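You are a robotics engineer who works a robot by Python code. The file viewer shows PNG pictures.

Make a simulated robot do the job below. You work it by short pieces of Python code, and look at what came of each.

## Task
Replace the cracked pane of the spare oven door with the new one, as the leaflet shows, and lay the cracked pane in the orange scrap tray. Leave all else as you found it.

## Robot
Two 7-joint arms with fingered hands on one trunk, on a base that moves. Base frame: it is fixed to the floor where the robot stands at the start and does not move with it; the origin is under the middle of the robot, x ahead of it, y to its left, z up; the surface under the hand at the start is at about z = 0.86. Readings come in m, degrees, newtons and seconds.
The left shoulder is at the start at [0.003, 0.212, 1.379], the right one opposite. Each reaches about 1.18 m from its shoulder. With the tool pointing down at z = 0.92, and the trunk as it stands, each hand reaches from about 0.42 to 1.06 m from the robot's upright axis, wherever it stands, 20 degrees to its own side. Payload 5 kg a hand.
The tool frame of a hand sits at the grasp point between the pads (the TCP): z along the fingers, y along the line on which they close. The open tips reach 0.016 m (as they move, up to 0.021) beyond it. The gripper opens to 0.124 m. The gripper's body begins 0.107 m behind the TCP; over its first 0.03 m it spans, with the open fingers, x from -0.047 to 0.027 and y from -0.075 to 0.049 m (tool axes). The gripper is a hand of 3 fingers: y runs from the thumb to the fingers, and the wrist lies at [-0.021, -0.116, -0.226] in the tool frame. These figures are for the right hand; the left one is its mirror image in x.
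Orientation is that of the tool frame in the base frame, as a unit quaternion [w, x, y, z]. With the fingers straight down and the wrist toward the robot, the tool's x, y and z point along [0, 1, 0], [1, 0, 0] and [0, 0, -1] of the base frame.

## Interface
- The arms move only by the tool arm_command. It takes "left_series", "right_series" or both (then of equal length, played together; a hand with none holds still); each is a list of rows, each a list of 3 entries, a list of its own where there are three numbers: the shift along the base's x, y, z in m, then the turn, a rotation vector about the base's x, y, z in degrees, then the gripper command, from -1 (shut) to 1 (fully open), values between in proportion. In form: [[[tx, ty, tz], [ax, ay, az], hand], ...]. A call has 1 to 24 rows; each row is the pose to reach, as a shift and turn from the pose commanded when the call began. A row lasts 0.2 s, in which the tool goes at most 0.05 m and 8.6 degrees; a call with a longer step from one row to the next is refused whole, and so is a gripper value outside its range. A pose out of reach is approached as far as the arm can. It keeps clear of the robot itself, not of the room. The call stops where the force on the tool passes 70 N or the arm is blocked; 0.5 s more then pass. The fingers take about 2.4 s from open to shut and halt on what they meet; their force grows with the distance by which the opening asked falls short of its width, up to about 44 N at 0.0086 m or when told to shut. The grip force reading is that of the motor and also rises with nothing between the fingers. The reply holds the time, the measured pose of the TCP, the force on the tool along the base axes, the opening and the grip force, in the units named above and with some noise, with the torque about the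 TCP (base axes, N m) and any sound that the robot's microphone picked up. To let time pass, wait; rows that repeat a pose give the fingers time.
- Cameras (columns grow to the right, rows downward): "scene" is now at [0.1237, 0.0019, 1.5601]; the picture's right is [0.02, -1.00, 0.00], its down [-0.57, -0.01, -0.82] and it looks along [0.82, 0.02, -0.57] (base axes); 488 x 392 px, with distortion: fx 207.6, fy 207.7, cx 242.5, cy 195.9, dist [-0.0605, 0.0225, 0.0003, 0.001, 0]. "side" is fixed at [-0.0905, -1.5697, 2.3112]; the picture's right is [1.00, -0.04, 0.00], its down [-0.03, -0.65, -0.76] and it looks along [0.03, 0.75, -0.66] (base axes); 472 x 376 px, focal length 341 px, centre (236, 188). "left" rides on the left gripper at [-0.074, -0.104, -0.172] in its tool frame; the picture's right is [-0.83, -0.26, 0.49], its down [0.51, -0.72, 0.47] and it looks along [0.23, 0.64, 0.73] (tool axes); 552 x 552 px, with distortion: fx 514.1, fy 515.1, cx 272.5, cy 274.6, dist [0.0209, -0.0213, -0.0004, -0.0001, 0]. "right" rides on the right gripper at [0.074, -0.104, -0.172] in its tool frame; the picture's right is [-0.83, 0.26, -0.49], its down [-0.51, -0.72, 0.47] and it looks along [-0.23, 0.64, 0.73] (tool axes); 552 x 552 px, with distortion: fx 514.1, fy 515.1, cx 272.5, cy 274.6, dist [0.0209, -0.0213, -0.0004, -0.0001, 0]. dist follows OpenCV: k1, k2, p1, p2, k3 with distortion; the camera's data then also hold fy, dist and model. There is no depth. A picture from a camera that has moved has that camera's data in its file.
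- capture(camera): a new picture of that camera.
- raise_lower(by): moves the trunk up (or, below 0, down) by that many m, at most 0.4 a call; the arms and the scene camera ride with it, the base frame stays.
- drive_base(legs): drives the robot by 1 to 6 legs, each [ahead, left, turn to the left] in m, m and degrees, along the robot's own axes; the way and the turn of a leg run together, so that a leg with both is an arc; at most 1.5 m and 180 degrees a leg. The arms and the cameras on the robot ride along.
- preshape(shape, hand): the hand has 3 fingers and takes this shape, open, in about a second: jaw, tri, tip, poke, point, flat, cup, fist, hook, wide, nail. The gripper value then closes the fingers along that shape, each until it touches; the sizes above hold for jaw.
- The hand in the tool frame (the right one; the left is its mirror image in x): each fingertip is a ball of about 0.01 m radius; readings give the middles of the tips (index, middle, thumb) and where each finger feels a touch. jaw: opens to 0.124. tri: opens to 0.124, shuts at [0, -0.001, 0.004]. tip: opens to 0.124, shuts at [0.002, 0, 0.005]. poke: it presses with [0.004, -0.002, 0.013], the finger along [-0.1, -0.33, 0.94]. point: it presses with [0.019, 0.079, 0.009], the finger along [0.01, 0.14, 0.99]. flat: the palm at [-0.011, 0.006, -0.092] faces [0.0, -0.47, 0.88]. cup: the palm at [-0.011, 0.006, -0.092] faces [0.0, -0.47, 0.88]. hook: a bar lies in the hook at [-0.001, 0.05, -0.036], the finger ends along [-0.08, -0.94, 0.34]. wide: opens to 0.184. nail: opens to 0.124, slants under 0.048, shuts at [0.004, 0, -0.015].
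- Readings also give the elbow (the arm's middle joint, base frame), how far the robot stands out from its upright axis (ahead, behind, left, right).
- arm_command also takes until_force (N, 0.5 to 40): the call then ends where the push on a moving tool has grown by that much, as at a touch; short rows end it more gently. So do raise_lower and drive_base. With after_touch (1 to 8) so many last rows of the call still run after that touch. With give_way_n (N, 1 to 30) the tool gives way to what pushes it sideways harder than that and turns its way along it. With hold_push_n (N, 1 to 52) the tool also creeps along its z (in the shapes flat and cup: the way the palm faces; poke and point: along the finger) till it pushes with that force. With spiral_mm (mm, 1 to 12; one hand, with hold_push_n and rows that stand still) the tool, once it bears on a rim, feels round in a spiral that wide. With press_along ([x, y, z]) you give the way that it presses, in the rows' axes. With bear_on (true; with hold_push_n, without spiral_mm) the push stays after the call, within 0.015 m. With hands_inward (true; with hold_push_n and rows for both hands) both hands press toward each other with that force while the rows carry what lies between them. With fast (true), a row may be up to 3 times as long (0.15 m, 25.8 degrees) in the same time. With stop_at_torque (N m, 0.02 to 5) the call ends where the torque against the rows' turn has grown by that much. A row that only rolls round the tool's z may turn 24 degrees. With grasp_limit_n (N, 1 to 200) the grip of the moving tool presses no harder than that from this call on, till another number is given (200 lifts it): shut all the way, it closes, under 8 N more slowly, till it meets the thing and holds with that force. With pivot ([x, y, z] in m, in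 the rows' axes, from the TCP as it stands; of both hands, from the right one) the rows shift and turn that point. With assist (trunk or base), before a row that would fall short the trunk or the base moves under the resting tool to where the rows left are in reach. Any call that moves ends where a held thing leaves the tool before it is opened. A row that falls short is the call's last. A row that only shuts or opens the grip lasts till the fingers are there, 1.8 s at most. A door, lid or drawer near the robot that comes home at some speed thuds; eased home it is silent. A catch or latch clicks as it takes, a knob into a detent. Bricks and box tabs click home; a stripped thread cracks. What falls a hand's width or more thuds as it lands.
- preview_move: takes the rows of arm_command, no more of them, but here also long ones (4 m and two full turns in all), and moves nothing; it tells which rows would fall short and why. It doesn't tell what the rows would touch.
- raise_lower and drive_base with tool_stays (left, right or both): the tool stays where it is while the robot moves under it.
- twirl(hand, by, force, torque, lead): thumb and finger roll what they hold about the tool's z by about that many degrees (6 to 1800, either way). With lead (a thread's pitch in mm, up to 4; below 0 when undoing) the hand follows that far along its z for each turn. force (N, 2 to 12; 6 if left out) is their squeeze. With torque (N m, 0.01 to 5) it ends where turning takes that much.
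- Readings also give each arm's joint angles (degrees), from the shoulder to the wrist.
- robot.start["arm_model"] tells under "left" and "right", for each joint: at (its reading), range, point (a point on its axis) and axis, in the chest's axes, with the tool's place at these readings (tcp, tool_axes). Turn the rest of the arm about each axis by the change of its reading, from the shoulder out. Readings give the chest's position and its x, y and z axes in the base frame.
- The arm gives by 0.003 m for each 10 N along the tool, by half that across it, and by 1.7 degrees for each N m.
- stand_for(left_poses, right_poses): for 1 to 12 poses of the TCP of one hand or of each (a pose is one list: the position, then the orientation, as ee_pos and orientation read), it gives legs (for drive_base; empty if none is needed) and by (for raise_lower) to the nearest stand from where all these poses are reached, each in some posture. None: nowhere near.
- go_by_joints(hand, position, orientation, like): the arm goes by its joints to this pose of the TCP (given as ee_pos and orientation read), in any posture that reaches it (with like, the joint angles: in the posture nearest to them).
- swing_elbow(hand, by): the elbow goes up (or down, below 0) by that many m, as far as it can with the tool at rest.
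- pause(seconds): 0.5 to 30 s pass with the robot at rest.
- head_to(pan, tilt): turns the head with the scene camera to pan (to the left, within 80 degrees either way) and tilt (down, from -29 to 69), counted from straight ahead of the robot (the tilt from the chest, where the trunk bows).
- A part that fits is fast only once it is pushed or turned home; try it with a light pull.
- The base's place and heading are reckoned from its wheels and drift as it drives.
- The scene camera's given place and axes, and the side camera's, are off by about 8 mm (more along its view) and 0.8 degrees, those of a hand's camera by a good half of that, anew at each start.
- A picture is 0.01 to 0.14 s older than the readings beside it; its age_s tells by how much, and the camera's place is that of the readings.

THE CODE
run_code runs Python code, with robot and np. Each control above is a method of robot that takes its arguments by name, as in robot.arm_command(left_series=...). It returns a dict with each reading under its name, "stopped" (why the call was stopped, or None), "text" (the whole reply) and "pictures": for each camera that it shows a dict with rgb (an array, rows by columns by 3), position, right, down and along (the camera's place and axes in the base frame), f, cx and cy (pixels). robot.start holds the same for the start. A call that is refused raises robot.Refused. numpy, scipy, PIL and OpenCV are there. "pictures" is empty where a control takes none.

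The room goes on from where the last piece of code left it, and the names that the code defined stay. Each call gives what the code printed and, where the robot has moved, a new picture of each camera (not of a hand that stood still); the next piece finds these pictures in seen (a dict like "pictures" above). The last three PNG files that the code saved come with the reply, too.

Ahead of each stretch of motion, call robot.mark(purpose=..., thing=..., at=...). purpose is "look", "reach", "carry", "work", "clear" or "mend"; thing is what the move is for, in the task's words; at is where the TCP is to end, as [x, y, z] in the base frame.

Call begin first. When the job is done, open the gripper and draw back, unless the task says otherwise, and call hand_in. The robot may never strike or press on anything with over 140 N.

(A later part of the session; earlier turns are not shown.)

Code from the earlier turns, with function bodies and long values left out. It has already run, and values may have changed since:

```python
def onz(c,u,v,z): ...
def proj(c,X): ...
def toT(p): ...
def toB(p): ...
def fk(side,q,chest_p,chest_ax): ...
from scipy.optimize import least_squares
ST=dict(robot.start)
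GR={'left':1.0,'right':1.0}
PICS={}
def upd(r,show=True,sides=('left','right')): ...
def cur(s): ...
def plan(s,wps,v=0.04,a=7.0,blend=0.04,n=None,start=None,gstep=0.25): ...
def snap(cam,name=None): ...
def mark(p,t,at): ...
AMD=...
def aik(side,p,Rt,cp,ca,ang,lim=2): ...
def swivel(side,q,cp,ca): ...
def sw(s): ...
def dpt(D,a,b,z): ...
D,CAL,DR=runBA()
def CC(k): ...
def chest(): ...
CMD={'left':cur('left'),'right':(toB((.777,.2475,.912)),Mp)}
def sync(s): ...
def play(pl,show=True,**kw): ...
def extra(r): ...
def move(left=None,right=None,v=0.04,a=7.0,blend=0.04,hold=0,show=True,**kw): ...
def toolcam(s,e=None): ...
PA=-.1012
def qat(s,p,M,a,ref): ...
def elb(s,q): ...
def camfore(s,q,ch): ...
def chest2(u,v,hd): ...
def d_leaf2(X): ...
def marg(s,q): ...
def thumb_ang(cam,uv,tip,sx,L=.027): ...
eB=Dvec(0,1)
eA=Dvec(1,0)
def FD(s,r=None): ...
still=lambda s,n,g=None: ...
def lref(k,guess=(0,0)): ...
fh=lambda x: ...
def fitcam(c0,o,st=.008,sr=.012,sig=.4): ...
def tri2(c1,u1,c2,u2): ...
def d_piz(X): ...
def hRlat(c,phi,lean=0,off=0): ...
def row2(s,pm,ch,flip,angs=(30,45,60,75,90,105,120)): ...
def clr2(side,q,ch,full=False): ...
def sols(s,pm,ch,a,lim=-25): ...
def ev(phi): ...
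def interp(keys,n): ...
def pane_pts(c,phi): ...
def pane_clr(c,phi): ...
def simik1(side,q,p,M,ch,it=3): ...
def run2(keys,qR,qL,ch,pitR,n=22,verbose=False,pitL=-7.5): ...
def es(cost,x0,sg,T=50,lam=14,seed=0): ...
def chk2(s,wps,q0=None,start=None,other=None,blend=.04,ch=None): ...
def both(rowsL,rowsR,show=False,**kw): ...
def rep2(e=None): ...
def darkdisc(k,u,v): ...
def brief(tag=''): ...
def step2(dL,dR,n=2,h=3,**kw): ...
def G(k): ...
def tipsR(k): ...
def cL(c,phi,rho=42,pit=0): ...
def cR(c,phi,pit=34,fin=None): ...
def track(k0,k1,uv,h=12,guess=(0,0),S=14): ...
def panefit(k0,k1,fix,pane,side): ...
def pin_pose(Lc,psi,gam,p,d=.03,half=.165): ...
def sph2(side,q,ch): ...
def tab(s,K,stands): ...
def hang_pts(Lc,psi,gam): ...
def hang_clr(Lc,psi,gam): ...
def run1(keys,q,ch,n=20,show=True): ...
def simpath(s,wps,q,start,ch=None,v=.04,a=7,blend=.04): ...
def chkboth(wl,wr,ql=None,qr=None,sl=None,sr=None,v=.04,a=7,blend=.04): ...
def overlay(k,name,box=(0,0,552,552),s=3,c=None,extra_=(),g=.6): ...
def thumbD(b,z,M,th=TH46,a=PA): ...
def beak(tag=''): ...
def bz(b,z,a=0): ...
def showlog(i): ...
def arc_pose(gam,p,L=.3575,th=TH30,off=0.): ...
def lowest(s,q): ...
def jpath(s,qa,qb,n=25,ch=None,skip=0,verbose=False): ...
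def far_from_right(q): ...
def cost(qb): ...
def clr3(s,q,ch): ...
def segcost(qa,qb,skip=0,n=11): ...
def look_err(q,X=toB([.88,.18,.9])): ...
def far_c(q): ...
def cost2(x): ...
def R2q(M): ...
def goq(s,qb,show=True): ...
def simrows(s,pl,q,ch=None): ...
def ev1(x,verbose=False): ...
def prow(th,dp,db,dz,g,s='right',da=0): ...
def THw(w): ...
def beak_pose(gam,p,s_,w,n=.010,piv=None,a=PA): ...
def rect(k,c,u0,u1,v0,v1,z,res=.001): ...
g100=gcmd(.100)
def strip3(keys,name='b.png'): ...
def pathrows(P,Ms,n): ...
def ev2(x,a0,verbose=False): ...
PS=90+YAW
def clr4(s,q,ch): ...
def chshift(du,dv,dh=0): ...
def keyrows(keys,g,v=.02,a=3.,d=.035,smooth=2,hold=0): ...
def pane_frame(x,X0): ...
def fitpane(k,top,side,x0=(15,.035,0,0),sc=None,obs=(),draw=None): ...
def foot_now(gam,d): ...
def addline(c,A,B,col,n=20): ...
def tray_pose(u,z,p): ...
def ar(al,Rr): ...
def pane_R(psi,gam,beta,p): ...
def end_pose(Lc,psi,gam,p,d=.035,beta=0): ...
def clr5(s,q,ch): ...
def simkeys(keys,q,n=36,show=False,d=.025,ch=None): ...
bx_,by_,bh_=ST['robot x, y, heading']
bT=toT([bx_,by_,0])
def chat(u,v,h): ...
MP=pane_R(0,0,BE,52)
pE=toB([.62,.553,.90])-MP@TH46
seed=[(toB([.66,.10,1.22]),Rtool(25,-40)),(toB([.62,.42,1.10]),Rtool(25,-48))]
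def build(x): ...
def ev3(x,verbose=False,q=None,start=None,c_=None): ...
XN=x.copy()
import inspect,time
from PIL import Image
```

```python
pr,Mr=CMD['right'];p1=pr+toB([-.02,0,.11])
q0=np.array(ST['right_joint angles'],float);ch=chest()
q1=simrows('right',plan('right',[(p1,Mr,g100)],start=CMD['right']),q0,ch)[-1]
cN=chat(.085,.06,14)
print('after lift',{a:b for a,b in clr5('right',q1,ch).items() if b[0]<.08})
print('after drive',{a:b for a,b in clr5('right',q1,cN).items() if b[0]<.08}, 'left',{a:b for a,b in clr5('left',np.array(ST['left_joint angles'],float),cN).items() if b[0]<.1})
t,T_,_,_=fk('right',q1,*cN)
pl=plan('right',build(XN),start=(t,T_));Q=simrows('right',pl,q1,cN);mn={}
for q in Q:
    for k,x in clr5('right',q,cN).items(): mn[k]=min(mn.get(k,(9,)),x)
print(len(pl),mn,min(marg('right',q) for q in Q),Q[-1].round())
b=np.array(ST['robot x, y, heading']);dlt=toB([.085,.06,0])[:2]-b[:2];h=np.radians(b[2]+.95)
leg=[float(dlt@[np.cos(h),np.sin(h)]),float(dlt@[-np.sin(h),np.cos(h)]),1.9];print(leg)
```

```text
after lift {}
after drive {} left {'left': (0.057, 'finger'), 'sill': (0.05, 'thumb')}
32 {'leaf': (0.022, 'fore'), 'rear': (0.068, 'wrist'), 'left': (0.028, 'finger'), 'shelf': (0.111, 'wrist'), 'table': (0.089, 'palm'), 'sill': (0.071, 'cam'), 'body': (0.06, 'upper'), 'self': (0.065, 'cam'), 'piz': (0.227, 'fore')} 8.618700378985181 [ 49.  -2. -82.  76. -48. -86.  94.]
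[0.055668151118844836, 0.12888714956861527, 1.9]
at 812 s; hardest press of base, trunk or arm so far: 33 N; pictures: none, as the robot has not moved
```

```python
print(AMD['right']['rg']);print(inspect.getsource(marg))
for i,(q,x) in enumerate(zip(Q,pl)):
    print(i,toT(x[0]).round(3),q.round().astype(int).tolist(),round(marg('right',q)),round(swivel('right',q,*cN)),{a:b for a,b in clr5('right',q,cN).items() if b[0]<.06})
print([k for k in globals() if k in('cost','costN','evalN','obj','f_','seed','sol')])
```

```text
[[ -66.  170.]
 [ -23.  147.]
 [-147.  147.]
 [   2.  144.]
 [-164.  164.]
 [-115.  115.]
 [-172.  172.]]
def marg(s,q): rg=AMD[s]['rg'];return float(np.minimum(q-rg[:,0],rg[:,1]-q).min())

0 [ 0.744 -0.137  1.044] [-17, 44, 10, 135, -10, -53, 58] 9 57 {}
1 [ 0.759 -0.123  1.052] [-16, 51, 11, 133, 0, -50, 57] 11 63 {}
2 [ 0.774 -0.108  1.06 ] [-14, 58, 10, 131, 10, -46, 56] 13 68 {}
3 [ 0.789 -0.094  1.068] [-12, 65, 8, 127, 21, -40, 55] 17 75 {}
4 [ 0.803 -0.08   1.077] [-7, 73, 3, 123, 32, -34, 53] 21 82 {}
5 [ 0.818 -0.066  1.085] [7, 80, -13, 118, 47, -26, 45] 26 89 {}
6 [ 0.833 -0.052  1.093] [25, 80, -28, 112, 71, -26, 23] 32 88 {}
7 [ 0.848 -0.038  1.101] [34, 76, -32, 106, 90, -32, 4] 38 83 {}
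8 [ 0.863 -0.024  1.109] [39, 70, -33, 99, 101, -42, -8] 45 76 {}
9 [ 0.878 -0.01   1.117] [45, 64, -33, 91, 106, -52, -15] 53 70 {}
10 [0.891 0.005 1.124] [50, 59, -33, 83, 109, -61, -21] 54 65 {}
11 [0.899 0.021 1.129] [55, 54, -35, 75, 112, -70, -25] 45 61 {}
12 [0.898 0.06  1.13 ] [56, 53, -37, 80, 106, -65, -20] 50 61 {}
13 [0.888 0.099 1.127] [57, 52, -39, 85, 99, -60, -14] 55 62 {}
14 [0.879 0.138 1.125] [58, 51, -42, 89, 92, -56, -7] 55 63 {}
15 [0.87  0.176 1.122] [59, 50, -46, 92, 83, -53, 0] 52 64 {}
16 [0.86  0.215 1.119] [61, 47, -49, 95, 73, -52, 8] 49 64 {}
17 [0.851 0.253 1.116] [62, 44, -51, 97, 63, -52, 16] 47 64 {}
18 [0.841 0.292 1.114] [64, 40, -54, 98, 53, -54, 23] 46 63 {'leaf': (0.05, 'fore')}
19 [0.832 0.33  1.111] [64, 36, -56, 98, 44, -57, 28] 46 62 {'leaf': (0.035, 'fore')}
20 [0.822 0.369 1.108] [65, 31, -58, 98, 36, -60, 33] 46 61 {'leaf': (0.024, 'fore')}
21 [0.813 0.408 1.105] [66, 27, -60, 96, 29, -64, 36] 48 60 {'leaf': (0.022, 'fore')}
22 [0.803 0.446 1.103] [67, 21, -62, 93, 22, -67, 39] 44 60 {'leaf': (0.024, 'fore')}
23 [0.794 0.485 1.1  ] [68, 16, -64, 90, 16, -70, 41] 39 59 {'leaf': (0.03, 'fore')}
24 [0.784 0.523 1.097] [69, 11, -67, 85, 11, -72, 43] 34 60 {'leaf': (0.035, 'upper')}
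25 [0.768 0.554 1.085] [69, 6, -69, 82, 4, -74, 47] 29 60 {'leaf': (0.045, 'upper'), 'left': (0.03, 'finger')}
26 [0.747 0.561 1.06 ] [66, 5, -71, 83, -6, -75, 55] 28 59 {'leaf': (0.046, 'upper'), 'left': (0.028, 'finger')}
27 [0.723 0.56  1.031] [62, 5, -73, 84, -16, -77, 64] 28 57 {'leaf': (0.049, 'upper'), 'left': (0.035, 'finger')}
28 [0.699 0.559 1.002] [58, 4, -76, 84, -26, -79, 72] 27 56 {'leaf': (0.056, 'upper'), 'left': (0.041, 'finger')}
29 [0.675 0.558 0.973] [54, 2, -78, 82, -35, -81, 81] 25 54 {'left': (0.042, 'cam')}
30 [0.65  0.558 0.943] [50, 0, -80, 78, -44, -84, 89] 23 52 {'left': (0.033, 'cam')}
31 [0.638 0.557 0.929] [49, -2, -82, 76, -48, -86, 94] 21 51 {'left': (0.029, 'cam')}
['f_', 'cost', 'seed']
at 812 s; hardest press of base, trunk or arm so far: 33 N; pictures: none, as the robot has not moved
```

```python
def evalpath(wps,q,ch,start,v=.04,a=7):
    pl=plan('right',wps,v=v,a=a,start=start);Q=simrows('right',pl,q,ch);mn={}
    for q_ in Q:
        for k,x in clr5('right',q_,ch).items(): mn[k]=min(mn.get(k,(9,)),x)
    return len(pl),{a:b for a,b in mn.items() if b[0]<.07},round(min(marg('right',q_) for q_ in Q)),Q[-1].round().astype(int).tolist(),round(swivel('right',Q[-1],*ch))
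for du,dv,dz in[(-.02,0,.11),(.03,0,.09),(.06,0,.09),(.10,0,.10),(.10,0,.06),(.14,0,.1)]:
    p1=pr+toB([du,dv,dz]);q1=simrows('right',plan('right',[(p1,Mr,g100)],start=CMD['right']),q0,ch)[-1]
    t,T_,_,_=fk('right',q1,*cN)
    print((du,dv,dz),q1.round(),evalpath(build(XN),q1,cN,(t,T_)))
```

```text
(-0.02, 0, 0.11) [-18.  41.  10. 136. -16. -54.  58.] (32, {'leaf': (0.022, 'fore'), 'rear': (0.068, 'wrist'), 'left': (0.028, 'finger'), 'body': (0.06, 'upper'), 'self': (0.065, 'cam')}, 9, [49, -2, -82, 76, -48, -86, 94], 51)
(0.03, 0, 0.09) [-12.  42.   7. 129. -15. -51.  58.] (32, {'leaf': (0.023, 'fore'), 'rear': (0.067, 'wrist'), 'left': (0.028, 'finger'), 'body': (0.06, 'upper'), 'self': (0.065, 'cam')}, 16, [49, -2, -82, 76, -47, -87, 94], 52)
(0.06, 0, 0.09) [ -8.  43.   5. 125. -14. -51.  58.] (32, {'leaf': (0.023, 'fore'), 'rear': (0.065, 'wrist'), 'left': (0.028, 'finger'), 'body': (0.06, 'upper'), 'self': (0.064, 'cam')}, 19, [49, -2, -82, 76, -47, -87, 94], 52)
(0.1, 0, 0.1) [ -2.  44.   3. 121. -11. -51.  57.] (32, {'leaf': (0.022, 'fore'), 'rear': (0.064, 'wrist'), 'left': (0.028, 'finger'), 'body': (0.059, 'upper'), 'self': (0.064, 'cam')}, 21, [49, -2, -82, 76, -48, -86, 94], 51)
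(0.1, 0, 0.06) [ -3.  42.   2. 118. -15. -47.  58.] (32, {'leaf': (0.027, 'fore'), 'rear': (0.064, 'wrist'), 'left': (0.028, 'finger'), 'body': (0.064, 'upper'), 'self': (0.065, 'cam')}, 21, [50, -2, -84, 76, -46, -88, 95], 54)
(0.14, 0, 0.1) [  3.  45.   0. 115. -10. -49.  56.] (32, {'leaf': (0.022, 'fore'), 'rear': (0.062, 'wrist'), 'left': (0.028, 'finger'), 'body': (0.06, 'upper'), 'self': (0.064, 'cam')}, 21, [49, -2, -82, 76, -47, -86, 94], 51)
at 812 s; hardest press of base, trunk or arm so far: 33 N; pictures: none, as the robot has not moved
```

```python
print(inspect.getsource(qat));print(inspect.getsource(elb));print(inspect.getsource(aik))
Ld=toT(dpt(D,PA,.1745,.874));print(Ld)
KN2=[(1.025,.556,.885,0,0,52,13),(1.02,.556,.863,0,22,50,13),(1.02,.556,.863,0,48,42,13),(1.02,.556,.863,0,73,33,13),(.99,.54,.915,0,77,33,13),(.92,.5,.925,40,77,33,13),(Ld[0]-.02,Ld[1]+.01,.925,PS,77,33,13),(*Ld,PS,76,32,13),(*Ld,PS,45,44,13),(*Ld,PS,8,52,13)]
for qs in([49,-2,-82,76,-48,-86,94],[56,-1,-91,76,-38,-92,99]):
    qs=simik1('right',np.array(qs,float),pE,MP,cN,5)
    print(round(swivel('right',qs,*cN)),simkeys(KN2,qs,n=28,show=True,d=.03,ch=cN))
```

```text
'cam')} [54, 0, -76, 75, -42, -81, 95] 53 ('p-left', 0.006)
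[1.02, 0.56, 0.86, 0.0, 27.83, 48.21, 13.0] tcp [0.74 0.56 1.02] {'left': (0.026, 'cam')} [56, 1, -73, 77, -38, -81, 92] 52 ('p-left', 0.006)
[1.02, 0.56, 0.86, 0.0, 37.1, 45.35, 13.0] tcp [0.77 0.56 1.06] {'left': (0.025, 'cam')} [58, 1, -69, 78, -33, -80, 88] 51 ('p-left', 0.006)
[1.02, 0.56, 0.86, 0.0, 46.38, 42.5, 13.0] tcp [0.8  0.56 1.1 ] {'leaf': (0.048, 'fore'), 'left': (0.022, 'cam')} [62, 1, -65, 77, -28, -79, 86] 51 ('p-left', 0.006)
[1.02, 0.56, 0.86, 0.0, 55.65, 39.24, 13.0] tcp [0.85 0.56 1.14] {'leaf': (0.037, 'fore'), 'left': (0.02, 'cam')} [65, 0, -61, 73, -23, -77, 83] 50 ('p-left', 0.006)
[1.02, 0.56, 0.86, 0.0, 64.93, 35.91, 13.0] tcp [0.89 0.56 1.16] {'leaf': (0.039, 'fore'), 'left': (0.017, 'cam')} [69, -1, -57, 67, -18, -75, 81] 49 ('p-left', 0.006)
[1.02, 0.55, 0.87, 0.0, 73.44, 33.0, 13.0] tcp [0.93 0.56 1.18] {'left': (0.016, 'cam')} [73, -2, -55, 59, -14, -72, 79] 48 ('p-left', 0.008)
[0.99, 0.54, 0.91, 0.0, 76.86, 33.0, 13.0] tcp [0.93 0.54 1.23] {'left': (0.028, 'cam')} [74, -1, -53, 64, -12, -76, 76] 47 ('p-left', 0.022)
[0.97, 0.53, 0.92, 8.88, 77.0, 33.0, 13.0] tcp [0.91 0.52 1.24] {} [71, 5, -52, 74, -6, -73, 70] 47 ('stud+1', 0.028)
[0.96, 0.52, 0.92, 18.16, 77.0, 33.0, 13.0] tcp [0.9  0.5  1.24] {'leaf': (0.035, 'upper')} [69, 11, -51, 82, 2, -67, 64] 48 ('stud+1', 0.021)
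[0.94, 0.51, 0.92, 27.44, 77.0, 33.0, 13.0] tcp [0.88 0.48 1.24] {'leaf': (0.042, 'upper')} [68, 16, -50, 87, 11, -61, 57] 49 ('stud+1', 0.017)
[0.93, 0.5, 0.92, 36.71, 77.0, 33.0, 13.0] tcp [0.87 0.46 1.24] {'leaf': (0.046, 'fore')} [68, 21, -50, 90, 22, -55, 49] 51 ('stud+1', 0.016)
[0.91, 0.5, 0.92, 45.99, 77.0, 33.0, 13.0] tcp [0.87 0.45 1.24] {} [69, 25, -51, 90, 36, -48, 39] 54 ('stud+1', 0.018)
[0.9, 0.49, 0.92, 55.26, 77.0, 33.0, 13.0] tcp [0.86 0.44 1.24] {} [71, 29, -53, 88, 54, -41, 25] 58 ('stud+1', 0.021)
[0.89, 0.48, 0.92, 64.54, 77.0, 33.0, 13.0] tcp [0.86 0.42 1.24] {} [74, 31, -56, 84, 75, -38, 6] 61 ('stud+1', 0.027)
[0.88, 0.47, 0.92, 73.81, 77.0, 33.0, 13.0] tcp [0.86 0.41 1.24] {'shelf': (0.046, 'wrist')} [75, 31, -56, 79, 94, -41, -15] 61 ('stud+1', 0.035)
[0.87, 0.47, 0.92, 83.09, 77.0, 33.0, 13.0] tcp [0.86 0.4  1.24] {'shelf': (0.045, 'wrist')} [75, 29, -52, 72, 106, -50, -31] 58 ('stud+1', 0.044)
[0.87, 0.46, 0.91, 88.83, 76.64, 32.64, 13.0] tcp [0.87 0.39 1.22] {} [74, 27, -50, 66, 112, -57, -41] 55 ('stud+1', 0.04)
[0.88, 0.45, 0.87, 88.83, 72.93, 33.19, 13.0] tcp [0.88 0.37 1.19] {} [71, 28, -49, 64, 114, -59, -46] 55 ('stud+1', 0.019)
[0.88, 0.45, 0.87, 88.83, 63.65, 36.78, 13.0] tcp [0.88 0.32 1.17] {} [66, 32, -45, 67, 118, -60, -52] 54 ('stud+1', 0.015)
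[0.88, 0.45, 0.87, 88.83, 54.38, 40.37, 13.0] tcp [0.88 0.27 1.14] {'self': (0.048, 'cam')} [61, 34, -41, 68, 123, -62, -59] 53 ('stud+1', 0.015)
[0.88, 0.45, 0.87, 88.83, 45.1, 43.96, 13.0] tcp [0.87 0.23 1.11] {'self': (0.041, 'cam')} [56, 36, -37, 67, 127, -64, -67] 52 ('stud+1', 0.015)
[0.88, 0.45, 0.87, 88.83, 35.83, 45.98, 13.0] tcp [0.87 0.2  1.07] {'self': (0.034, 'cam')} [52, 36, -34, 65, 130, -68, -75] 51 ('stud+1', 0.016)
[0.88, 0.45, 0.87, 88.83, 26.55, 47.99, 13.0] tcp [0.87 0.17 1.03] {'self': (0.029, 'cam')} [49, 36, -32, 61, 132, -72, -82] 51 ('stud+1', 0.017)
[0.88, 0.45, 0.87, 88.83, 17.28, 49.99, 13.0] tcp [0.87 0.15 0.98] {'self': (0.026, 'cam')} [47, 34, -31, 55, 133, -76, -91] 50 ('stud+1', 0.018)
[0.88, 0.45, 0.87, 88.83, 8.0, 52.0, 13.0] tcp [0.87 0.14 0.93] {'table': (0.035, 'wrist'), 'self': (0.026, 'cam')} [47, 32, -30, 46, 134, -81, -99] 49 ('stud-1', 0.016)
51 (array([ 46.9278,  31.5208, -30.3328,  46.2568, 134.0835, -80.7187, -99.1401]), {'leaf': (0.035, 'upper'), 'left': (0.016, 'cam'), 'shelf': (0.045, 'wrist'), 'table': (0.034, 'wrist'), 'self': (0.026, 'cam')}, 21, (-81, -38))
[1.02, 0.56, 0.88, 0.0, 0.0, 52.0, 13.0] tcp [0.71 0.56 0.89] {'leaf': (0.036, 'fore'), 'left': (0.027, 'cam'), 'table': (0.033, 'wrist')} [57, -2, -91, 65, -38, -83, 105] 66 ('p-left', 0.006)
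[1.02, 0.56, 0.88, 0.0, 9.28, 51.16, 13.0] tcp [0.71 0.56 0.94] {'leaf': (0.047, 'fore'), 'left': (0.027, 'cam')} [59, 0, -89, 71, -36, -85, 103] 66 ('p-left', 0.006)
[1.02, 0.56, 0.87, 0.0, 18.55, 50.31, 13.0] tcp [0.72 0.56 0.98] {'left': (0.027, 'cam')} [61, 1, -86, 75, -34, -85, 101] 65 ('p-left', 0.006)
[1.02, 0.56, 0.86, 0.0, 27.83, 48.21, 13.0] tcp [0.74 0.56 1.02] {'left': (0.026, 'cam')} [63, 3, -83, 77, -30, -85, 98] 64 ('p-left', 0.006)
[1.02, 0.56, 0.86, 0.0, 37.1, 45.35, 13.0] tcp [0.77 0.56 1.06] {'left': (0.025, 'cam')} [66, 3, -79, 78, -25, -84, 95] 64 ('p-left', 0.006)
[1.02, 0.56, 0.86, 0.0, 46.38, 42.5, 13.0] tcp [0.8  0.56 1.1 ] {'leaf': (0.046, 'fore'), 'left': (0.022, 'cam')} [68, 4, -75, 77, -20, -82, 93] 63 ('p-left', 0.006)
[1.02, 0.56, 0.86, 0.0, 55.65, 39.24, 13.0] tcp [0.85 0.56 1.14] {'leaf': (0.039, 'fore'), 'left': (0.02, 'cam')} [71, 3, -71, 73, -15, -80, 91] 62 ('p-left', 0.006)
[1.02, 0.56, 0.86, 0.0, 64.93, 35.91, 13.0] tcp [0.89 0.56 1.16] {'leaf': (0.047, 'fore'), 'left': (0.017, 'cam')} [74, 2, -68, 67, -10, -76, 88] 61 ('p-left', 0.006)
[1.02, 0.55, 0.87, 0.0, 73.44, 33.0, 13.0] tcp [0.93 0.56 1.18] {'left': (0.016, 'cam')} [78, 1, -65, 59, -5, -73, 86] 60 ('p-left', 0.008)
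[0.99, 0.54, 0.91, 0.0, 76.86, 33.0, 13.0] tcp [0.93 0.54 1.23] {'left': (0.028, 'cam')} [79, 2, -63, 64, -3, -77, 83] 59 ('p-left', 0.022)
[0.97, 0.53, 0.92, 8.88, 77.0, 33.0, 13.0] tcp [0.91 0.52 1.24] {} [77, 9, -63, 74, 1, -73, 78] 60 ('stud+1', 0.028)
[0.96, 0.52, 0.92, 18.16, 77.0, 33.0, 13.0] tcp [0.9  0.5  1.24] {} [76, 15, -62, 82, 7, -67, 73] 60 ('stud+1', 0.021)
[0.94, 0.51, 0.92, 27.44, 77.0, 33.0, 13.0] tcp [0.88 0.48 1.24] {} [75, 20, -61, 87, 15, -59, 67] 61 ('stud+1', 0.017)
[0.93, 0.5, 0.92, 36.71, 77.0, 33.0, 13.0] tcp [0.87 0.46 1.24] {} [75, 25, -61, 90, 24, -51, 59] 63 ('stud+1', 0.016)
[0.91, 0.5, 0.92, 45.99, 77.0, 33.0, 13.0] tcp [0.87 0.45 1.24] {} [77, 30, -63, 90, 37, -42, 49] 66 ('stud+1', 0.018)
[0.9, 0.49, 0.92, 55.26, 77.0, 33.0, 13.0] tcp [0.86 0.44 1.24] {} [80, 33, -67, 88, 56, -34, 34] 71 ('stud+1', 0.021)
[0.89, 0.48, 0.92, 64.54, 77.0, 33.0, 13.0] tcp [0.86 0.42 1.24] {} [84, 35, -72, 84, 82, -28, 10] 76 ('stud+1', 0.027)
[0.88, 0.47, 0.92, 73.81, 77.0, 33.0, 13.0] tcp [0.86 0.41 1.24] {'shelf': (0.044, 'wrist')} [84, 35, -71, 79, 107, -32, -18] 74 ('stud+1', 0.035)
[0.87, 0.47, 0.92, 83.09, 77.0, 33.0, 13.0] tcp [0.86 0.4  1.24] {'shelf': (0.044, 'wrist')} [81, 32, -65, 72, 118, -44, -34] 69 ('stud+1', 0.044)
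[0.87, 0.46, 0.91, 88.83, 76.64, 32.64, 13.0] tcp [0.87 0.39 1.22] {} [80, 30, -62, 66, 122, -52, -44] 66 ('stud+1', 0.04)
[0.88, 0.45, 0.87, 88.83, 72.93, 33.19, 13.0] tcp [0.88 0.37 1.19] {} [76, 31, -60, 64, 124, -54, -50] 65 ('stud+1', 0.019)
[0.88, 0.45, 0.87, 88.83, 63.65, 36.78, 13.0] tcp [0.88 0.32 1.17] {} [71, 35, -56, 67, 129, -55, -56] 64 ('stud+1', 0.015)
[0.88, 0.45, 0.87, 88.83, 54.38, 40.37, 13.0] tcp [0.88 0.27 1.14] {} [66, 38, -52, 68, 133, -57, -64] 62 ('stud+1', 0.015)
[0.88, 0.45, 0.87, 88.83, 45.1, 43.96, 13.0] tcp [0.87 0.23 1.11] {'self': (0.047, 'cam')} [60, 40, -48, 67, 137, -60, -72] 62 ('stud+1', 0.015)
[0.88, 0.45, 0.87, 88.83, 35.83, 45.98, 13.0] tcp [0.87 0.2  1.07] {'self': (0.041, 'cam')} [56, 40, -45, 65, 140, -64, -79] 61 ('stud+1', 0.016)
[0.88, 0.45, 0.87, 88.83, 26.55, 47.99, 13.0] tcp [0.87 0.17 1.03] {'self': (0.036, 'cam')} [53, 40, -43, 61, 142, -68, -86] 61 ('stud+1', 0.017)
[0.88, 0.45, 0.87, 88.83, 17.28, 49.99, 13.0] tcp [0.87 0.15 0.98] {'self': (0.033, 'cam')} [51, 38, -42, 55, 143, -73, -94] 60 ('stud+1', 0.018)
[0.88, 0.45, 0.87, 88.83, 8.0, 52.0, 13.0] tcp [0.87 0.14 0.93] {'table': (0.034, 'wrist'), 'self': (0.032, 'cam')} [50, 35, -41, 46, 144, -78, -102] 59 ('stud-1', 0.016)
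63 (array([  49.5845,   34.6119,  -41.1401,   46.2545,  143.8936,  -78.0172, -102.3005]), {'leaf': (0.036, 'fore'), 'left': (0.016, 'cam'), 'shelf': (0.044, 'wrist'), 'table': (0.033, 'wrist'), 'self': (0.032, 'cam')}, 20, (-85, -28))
at 812 s; hardest press of base, trunk or arm so far: 33 N; pictures: none, as the robot has not moved
```

```python
p1=pr+toB([.10,0,.085])
mark('clear','cracked pane',p1)
r=move(right=[(pr+toB([.015,0,.04]),Mr,g100),(p1,Mr,g100)],v=.03,blend=.03)
if not r['stopped']:
    mark('reach','new pane',p1+toB([0,.16,0]))
    r=robot.drive_base(legs=[leg]);upd(r);sync('right');sync('left');print(r['robot x, y, heading'],toT([*r['robot x, y, heading'][:2],0]));extra(r)
```

```text
t 813.9 stopped: None {}
  right T [ 0.8478 -0.3048  1.015 ] F [-0.2 -0.8 -0.5] w 0.1012 gf 0.0 q [-2.6, 43.2, 3.0, 120.0, -12.3, -49.2, 56.9] elb [ 0.27  -0.589  1.029]
  extra {'hardest press of base, trunk or arm so far': '33 N'}
t 816.1 stopped: None {}
  left T [0.1642 0.5576 1.1191] F [0.1 0.2 0.5] w 0.1005 gf 0.0 q [-44.9, 12.3, 23.5, 127.0, 21.5, 59.1, 4.9] elb [-0.362  0.22   1.064]
  right T [ 0.8552 -0.1331  1.0155] F [-0.1  1.2 -0.7] w 0.1012 gf 0.1 q [-2.5, 43.1, 3.0, 119.9, -12.4, -49.1, 57.0] elb [ 0.287 -0.44   1.03 ]
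[0.0929, 0.0486, 14.0] [0.083 0.064 0.   ]
  extra {'hardest press of base, trunk or arm so far': '33 N'}
at 816 s; hardest press of base, trunk or arm so far: 33 N; pictures: scene, right, left, side
```

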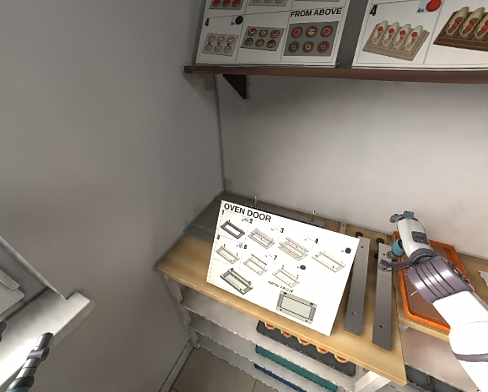

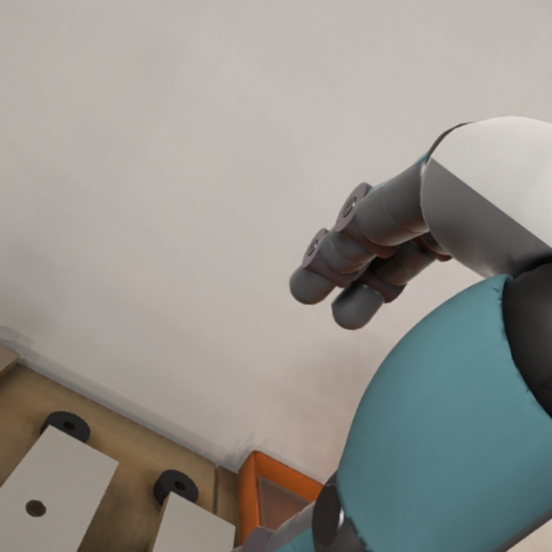

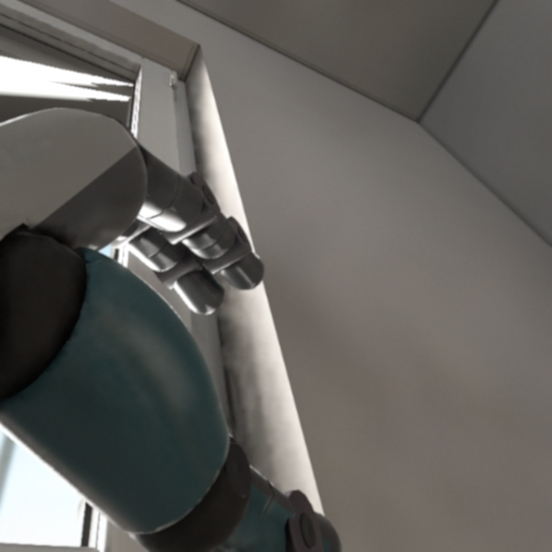

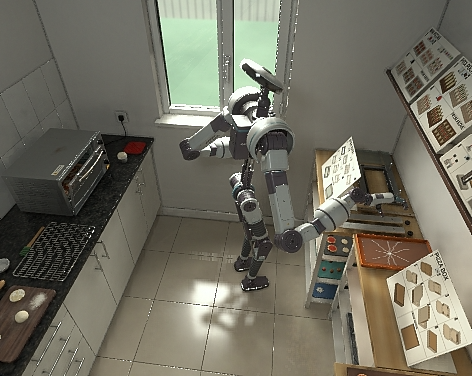

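```python
bT=toT([*ST['robot x, y, heading'][:2],0]);bh_=ST['robot x, y, heading'][2]
ch=chest();q0=np.array(ST['right_joint angles'],float)
from scipy.optimize import minimize
def cst(x,show=False):
    pl=plan('right',build(x),v=.06,a=10,start=CMD['right']);Q=simrows('right',pl,q0,ch);mn={}
    for q_ in Q:
        for k,y in clr5('right',q_,ch).items(): mn[k]=min(mn.get(k,(9,)),y)
    mg=min(marg('right',q_) for q_ in Q);j6=np.abs(Q[:,5]).max()
    if show: print(len(pl),mn,mg,j6,Q[-1].round(),swivel('right',Q[-1],*ch))
    c=0
    for k,t in(('leaf',.05),('rear',.055),('left',.029),('shelf',.05),('body',.05),('self',.035),('table',.05)): c+=max(0,t-mn[k][0])*10
    return c+.01*max(0,21-mg)+.005*max(0,j6-89)+.002*len(pl)+.001*max(0,56-swivel('right',Q[-1],*ch))
t0=time.time();print(cst(XN,True),time.time()-t0)
rng=np.random.default_rng(0);xb=XN.copy();cb=cst(xb);sc=np.array([.015,.02,.015,6,6,6]*2)
while time.time()-t0<40:
    x=xb+rng.normal(size=12)*sc*(rng.random(12)<.4)*rng.choice([.4,1]);c=cst(x)
    if c<cb: xb,cb=x,c
print(cb,xb.round(3));cst(xb,True);print([toT(w[0]).round(3) for w in build(xb)])
```

```text
23 {'leaf': (0.029, 'fore'), 'rear': (0.068, 'wrist'), 'left': (0.027, 'finger'), 'shelf': (0.111, 'wrist'), 'table': (0.089, 'palm'), 'sill': (0.071, 'cam'), 'body': (0.066, 'upper'), 'self': (0.067, 'cam'), 'piz': (0.224, 'fore')} 22.05099187145458 88.00938687871977 [ 51.  -1. -84.  77. -45. -88.  95.] 54.378141711669926
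0.2776218582883301 0.19101548194885254
0.06469205992007301 [  0.227  -0.139  -0.109   3.15   36.461  52.901   0.173   0.11    0.01  -25.819  21.696  -1.279]
23 {'leaf': (0.05, 'fore'), 'rear': (0.056, 'wrist'), 'left': (0.029, 'cam'), 'shelf': (0.111, 'wrist'), 'table': (0.089, 'palm'), 'sill': (0.071, 'wrist'), 'body': (0.082, 'upper'), 'self': (0.05, 'cam'), 'piz': (0.215, 'fore')} 22.232677789304166 92.7384119840146 [ 58.  -1. -93.  77. -37. -93. 100.] 65.61811773030627
[array([0.907, 0.002, 1.111]), array([0.772, 0.559, 1.11 ]), array([0.638, 0.557, 0.929])]
at 816 s; hardest press of base, trunk or arm so far: 33 N; pictures: none, as the robot has not moved
```

```python
XN2=xb.copy();plN=plan('right',build(XN2),v=.04,a=7,start=CMD['right']);Q=simrows('right',plN,q0,ch)
def camat(p,M,s='right'):
    c=toolcam(s);d=dict(c);d.update(position=p+M@c['position'],right=M@c['right'],down=M@c['down'],along=M@c['along']);return d
tg=np.array([dpt(D,0,.14,.9442),dpt(D,0,-.14,.9442),dpt(D,-.2025,.14,.9),dpt(D,PA,.176,.885),toB([.675,.474,.887]),toB([.675,.639,.887]),toB([1.024,.474,.887]),toB([1.024,.639,.887])])
for i,x in enumerate(plN):
    c=camat(*x[:2]);uv=proj(c,tg);vis=[(int(a),int(b)) if 0<a<552 and 0<b<552 and (t-c['position'])@c['along']>0 else None for (a,b),t in zip(uv,tg)]
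    print(i,toT(x[0]).round(2),vis,Q[i].round().astype(int).tolist())
```

```text
0 [ 0.86 -0.13  1.02] [None, None, None, None, None, None, None, (441, 339)] [-2, 46, 2, 120, -8, -48, 56]
1 [ 0.86 -0.12  1.03] [None, None, None, None, None, None, None, None] [-1, 53, 1, 119, 3, -45, 54]
2 [ 0.87 -0.11  1.04] [None, None, (422, 306), None, None, None, None, None] [1, 59, -1, 117, 13, -40, 52]
3 [ 0.87 -0.09  1.04] [None, (9, 240), None, None, None, None, None, None] [4, 66, -6, 115, 24, -35, 49]
4 [ 0.87 -0.08  1.05] [None, (56, 257), None, None, None, (61, 210), None, None] [11, 72, -14, 112, 37, -29, 43]
5 [ 0.88 -0.07  1.06] [None, (100, 274), None, None, None, None, None, None] [23, 76, -27, 108, 56, -25, 29]
6 [ 0.88 -0.06  1.07] [(2, 124), (139, 290), None, None, None, None, (13, 148), None] [34, 76, -36, 104, 77, -26, 9]
7 [ 0.89 -0.05  1.07] [(61, 143), (176, 307), None, None, None, None, (73, 164), (31, 107)] [40, 74, -38, 99, 95, -32, -8]
8 [ 0.89 -0.04  1.08] [(112, 160), (209, 324), None, (8, 185), None, None, (125, 179), (90, 124)] [43, 70, -37, 94, 103, -41, -18]
9 [ 0.9  -0.03  1.09] [(161, 175), (242, 342), None, (66, 200), None, None, (175, 193), (147, 139)] [47, 65, -37, 88, 108, -51, -25]
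10 [ 0.9  -0.02  1.1 ] [(206, 190), (273, 361), (24, 216), (115, 213), None, None, (221, 206), (197, 152)] [51, 61, -37, 82, 111, -60, -30]
11 [ 0.9 -0.   1.1] [(252, 203), (306, 381), (79, 228), (165, 225), None, (15, 152), (269, 219), (249, 165)] [56, 57, -38, 75, 113, -69, -34]
12 [0.9  0.02 1.11] [(271, 215), (321, 408), (96, 239), (183, 236), (12, 220), (37, 159), (289, 230), (269, 172)] [58, 54, -40, 74, 112, -71, -33]
13 [0.89 0.06 1.11] [(259, 225), (324, 444), (71, 248), (164, 243), None, (2, 154), (275, 237), (252, 173)] [58, 54, -42, 80, 107, -65, -27]
14 [0.88 0.1  1.11] [(251, 236), (333, 483), (49, 259), (149, 252), None, None, (264, 245), (237, 175)] [59, 54, -44, 85, 100, -60, -19]
15 [0.88 0.13 1.11] [(246, 249), (347, 527), (29, 275), (135, 264), None, None, (254, 255), (223, 177)] [61, 53, -47, 90, 91, -56, -10]
16 [0.87 0.17 1.11] [(245, 267), None, (13, 296), (125, 280), None, None, (248, 268), (212, 182)] [62, 51, -50, 93, 82, -53, -1]
17 [0.86 0.21 1.11] [(245, 287), None, None, (116, 299), None, None, (243, 282), (201, 188)] [64, 49, -53, 96, 71, -53, 9]
18 [0.85 0.25 1.11] [(247, 310), None, None, (110, 322), None, None, (238, 299), (191, 196)] [66, 45, -56, 98, 61, -55, 19]
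19 [0.84 0.29 1.11] [(251, 335), None, None, (108, 348), None, None, (236, 317), (183, 205)] [67, 41, -58, 99, 51, -58, 27]
20 [0.83 0.33 1.11] [(258, 364), None, None, (108, 379), None, None, (235, 338), (176, 217)] [68, 36, -60, 99, 42, -62, 33]
21 [0.82 0.37 1.11] [(266, 394), None, None, (113, 413), None, None, (235, 360), (171, 232)] [69, 31, -62, 98, 35, -67, 38]
22 [0.81 0.4  1.11] [(277, 425), None, None, (122, 450), None, None, (238, 384), (168, 249)] [71, 26, -64, 96, 28, -71, 42]
23 [0.8  0.44 1.11] [(286, 456), None, None, (132, 488), None, None, (240, 407), (166, 267)] [72, 21, -66, 93, 22, -75, 45]
24 [0.79 0.48 1.11] [(294, 485), None, None, (144, 526), None, None, (242, 431), (164, 287)] [73, 15, -68, 89, 17, -78, 48]
25 [0.78 0.52 1.11] [(301, 512), None, None, None, None, None, (243, 453), (163, 307)] [75, 9, -70, 84, 13, -81, 50]
26 [0.77 0.55 1.1 ] [(314, 523), None, None, None, None, None, (249, 464), (167, 320)] [75, 4, -73, 79, 8, -84, 53]
27 [0.74 0.56 1.07] [(347, 516), None, None, None, None, None, (273, 468), (177, 333)] [71, 4, -76, 81, -1, -84, 62]
28 [0.72 0.56 1.04] [(373, 491), None, None, None, None, None, (293, 458), (186, 335)] [68, 4, -79, 83, -10, -85, 70]
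29 [0.7  0.56 1.01] [(391, 462), None, None, (310, 536), None, None, (308, 443), (193, 333)] [64, 3, -82, 84, -19, -86, 78]
30 [0.67 0.56 0.98] [(400, 432), None, None, (337, 502), None, (3, 449), (317, 426), (196, 330)] [61, 2, -85, 82, -27, -88, 86]
31 [0.65 0.56 0.94] [(400, 402), None, (435, 534), (352, 466), None, (66, 400), (320, 408), (195, 327)] [57, 0, -89, 79, -36, -90, 94]
32 [0.64 0.56 0.93] [(397, 388), None, (441, 502), (356, 448), None, (90, 376), (318, 400), (192, 326)] [55, -1, -90, 77, -39, -91, 98]
at 816 s; hardest press of base, trunk or arm so far: 33 N; pictures: none, as the robot has not moved
```

```python
mark('reach','new pane',pE)
W=build(XN2)
r=play({'right':plan('right',[W[0]],v=.04,a=7,start=CMD['right'])})
snap('right','R171');print(sw('right'))
def panebox(u0,u1,v0,v1,z=.887,col='lime'):
    C=[toB([u0,v0,z]),toB([u1,v0,z]),toB([u1,v1,z]),toB([u0,v1,z])];return [(C[i],C[(i+1)%4],col) for i in range(4)]
overlay('R171','o171.png',(0,100,400,500),4,extra_=panebox(.675,1.024,.474,.639))
```

```text
t 820.1 stopped: None {}
  right T [0.9083 0.0007 1.1133] F [ 0.1  0.6 -0.7] w 0.0446 gf 0.0 q [55.9, 51.4, -31.8, 69.9, 109.2, -78.2, -35.1] elb [ 0.554 -0.356  1.198]
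  extra {'hardest press of base, trunk or arm so far': '33 N'}
57.1
at 820 s; hardest press of base, trunk or arm so far: 33 N; pictures: scene, right, side, o171.png
```

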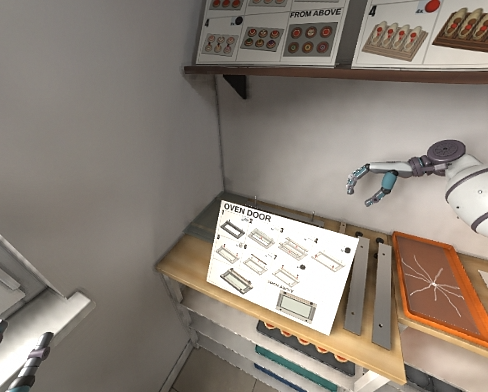

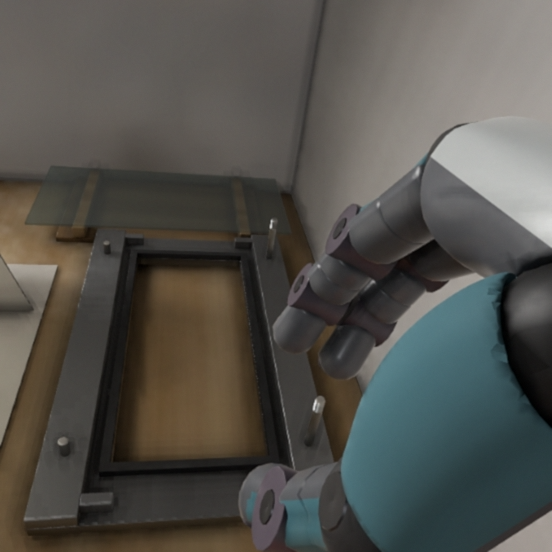

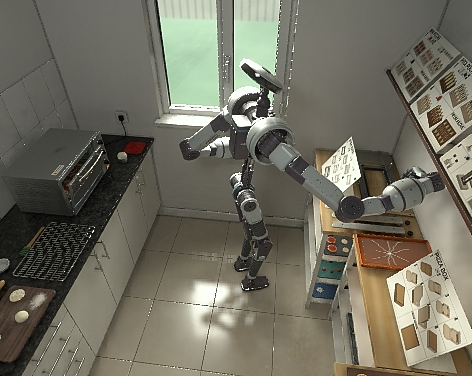

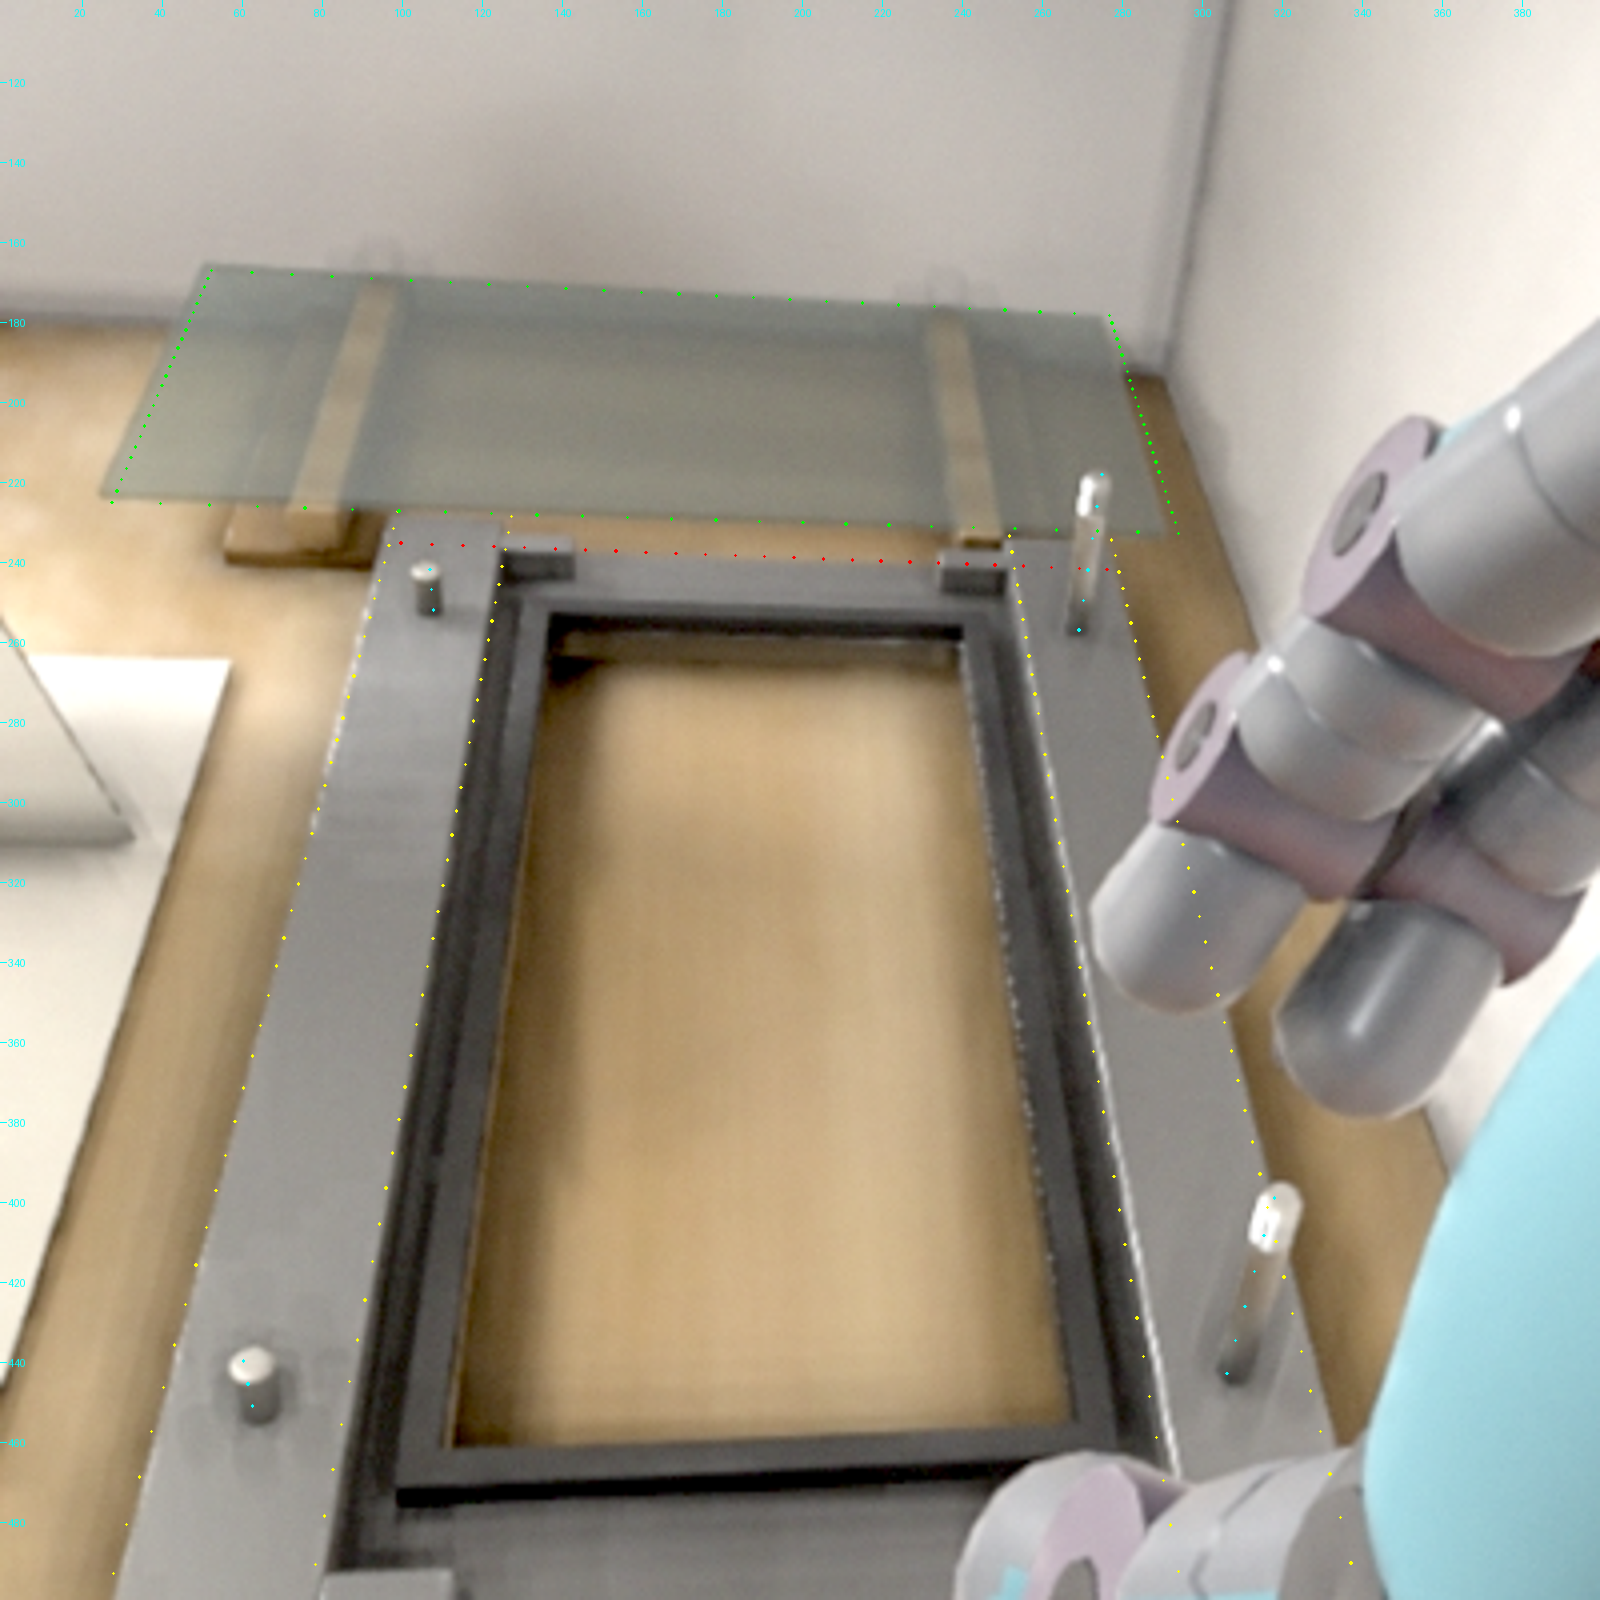

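```python
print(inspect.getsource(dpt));print(D,eA,eB)
c=CC('R171')
obs=[((-.2025,.14,.900),(105.5,241.7)),((-.2025,-.14,.900),(62.5,440.2)),((0,.14,.9442),(273.3,219.5)),((0,-.14,.9442),(319.5,398.5)),((-.2025,.14,.885),(106.5,251.2)),((-.2025,-.14,.885),(64,452.5)),((0,.14,.885),(269.5,256.8)),((0,-.14,.885),(308,442.5))]
def fitD(cs_obs,D0,dz=False):
    def f(x): return np.concatenate([proj(c_,dpt(x[:3],a,b,z+(x[3] if dz else 0)))[0]-uv for c_,ob in cs_obs for (a,b,z),uv in ob]+[[x[3]*(1 if dz else 1e3)]])
    s=least_squares(f,[*D0,0],x_scale=[.001,.001,.003,.001]);print(s.x.round(4),s.fun.round(1));return s.x
x=fitD([(c,obs)],D);x2=fitD([(c,obs)],D,True)
for uv in[(50.5,165),(276.3,178.5),(290.5,232.5),(24.5,223)]: print(toT(onz(c,*uv,.8865)).round(4))
print('ribs',[toT(onz(c,*uv,.8827)).round(4).tolist() for uv in[(72,227),(86,227.5),(90,170),(100,170),(238,233),(249,233.5),(232,179),(240,179)]])
print('rest base',[toT(onz(c,*uv,.8607)).round(4).tolist() for uv in[(55.5,240.5),(93,241.5)]],[toT(onz(c,*uv,.868)).round(4).tolist() for uv in[(55.5,236.5),(58,226)]])
print('wall',[toT(onz(c,*uv,.8607)).round(4).tolist() for uv in[(2,181),(40,182),(290,194),(313,260),(360,390)]])
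```

```text
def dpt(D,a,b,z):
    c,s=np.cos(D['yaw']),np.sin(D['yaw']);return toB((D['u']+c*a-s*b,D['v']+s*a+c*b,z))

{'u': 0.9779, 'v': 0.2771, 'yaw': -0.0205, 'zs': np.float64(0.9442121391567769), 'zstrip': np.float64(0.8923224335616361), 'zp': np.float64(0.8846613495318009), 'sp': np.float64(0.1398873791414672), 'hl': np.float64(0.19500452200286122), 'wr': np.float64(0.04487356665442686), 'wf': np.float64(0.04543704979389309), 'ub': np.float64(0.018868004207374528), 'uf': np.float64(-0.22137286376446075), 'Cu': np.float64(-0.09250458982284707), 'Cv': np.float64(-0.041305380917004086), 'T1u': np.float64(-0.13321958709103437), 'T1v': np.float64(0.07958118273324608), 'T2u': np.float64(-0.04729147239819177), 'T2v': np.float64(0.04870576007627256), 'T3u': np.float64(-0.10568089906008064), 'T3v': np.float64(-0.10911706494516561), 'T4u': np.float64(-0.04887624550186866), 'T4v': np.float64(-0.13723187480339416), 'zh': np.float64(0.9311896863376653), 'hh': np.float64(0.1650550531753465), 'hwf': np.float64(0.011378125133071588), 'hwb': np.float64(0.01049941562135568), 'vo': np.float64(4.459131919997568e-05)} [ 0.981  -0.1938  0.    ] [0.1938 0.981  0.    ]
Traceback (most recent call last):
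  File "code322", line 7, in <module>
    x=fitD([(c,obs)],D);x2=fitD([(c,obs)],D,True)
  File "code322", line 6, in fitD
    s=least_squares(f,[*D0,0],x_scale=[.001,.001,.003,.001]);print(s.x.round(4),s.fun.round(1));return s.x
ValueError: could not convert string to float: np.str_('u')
at 820 s; hardest press of base, trunk or arm so far: 33 N; pictures: none, as the robot has not moved
```

```python
def fitD(cs_obs,D0,dz=False):
    def f(x):
        Dd=dict(u=x[0],v=x[1],yaw=x[2])
        return np.concatenate([proj(c_,dpt(Dd,a,b,z+(x[3] if dz else 0)))[0]-uv for c_,ob in cs_obs for (a,b,z),uv in ob]+[[x[3]*(1 if dz else 1e3)]])
    s=least_squares(f,[D0['u'],D0['v'],D0['yaw'],0],x_scale=[.001,.001,.003,.001]);print(s.x.round(4),s.fun.round(1));return s.x
x=fitD([(c,obs)],D);x2=fitD([(c,obs)],D,True)
for uv in[(50.5,165),(276.3,178.5),(290.5,232.5),(24.5,223)]: print(toT(onz(c,*uv,.8865)).round(4))
print('ribs',[toT(onz(c,*uv,.8827)).round(4).tolist() for uv in[(72,227),(86,227.5),(90,170),(100,170),(238,233),(249,233.5),(232,179),(240,179)]])
print('rest base',[toT(onz(c,*uv,.8607)).round(4).tolist() for uv in[(55.5,240.5),(93,241.5)]],[toT(onz(c,*uv,.868)).round(4).tolist() for uv in[(55.5,236.5),(58,226)]])
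print('wall',[toT(onz(c,*uv,.8607)).round(4).tolist() for uv in[(2,181),(40,182),(290,194),(313,260),(360,390)]])
```

```text
[ 0.978   0.2779 -0.012   0.    ] [ 0.6  0.7 -0.5  0.7  0.9 -1.7  0.1 -0.2  0.5  1.3  0.2 -0.4 -1.   0.  -0.4 -0.3  0. ]
[ 0.978   0.2778 -0.012   0.0001] [ 0.6  0.6 -0.6  0.7  0.9 -1.7  0.1 -0.2  0.4  1.3  0.1 -0.4 -1.  -0.  -0.3 -0.3  0. ]
[0.6706 0.6472 0.8865]
[1.023  0.6397 0.8865]
[1.0189 0.4757 0.8865]
[0.67   0.4798 0.8865]
ribs [[0.7271, 0.4796, 0.8827], [0.7445, 0.4793, 0.8827], [0.7283, 0.6447, 0.8827], [0.743, 0.6464, 0.8827], [0.945, 0.4765, 0.8827], [0.9604, 0.476, 0.8827], [0.9496, 0.6378, 0.8827], [0.9628, 0.6391, 0.8827]]
rest base [[0.7042, 0.4797, 0.8607], [0.7515, 0.4795, 0.8607]] [[0.7053, 0.4783, 0.868], [0.704, 0.504, 0.868]]
wall [[0.5999, 0.6373, 0.8607], [0.6535, 0.6395, 0.8607], [1.0495, 0.6363, 0.8607], [1.0501, 0.4464, 0.8607], [1.0525, 0.214, 0.8607]]
at 820 s; hardest press of base, trunk or arm so far: 33 N; pictures: none, as the robot has not moved
```

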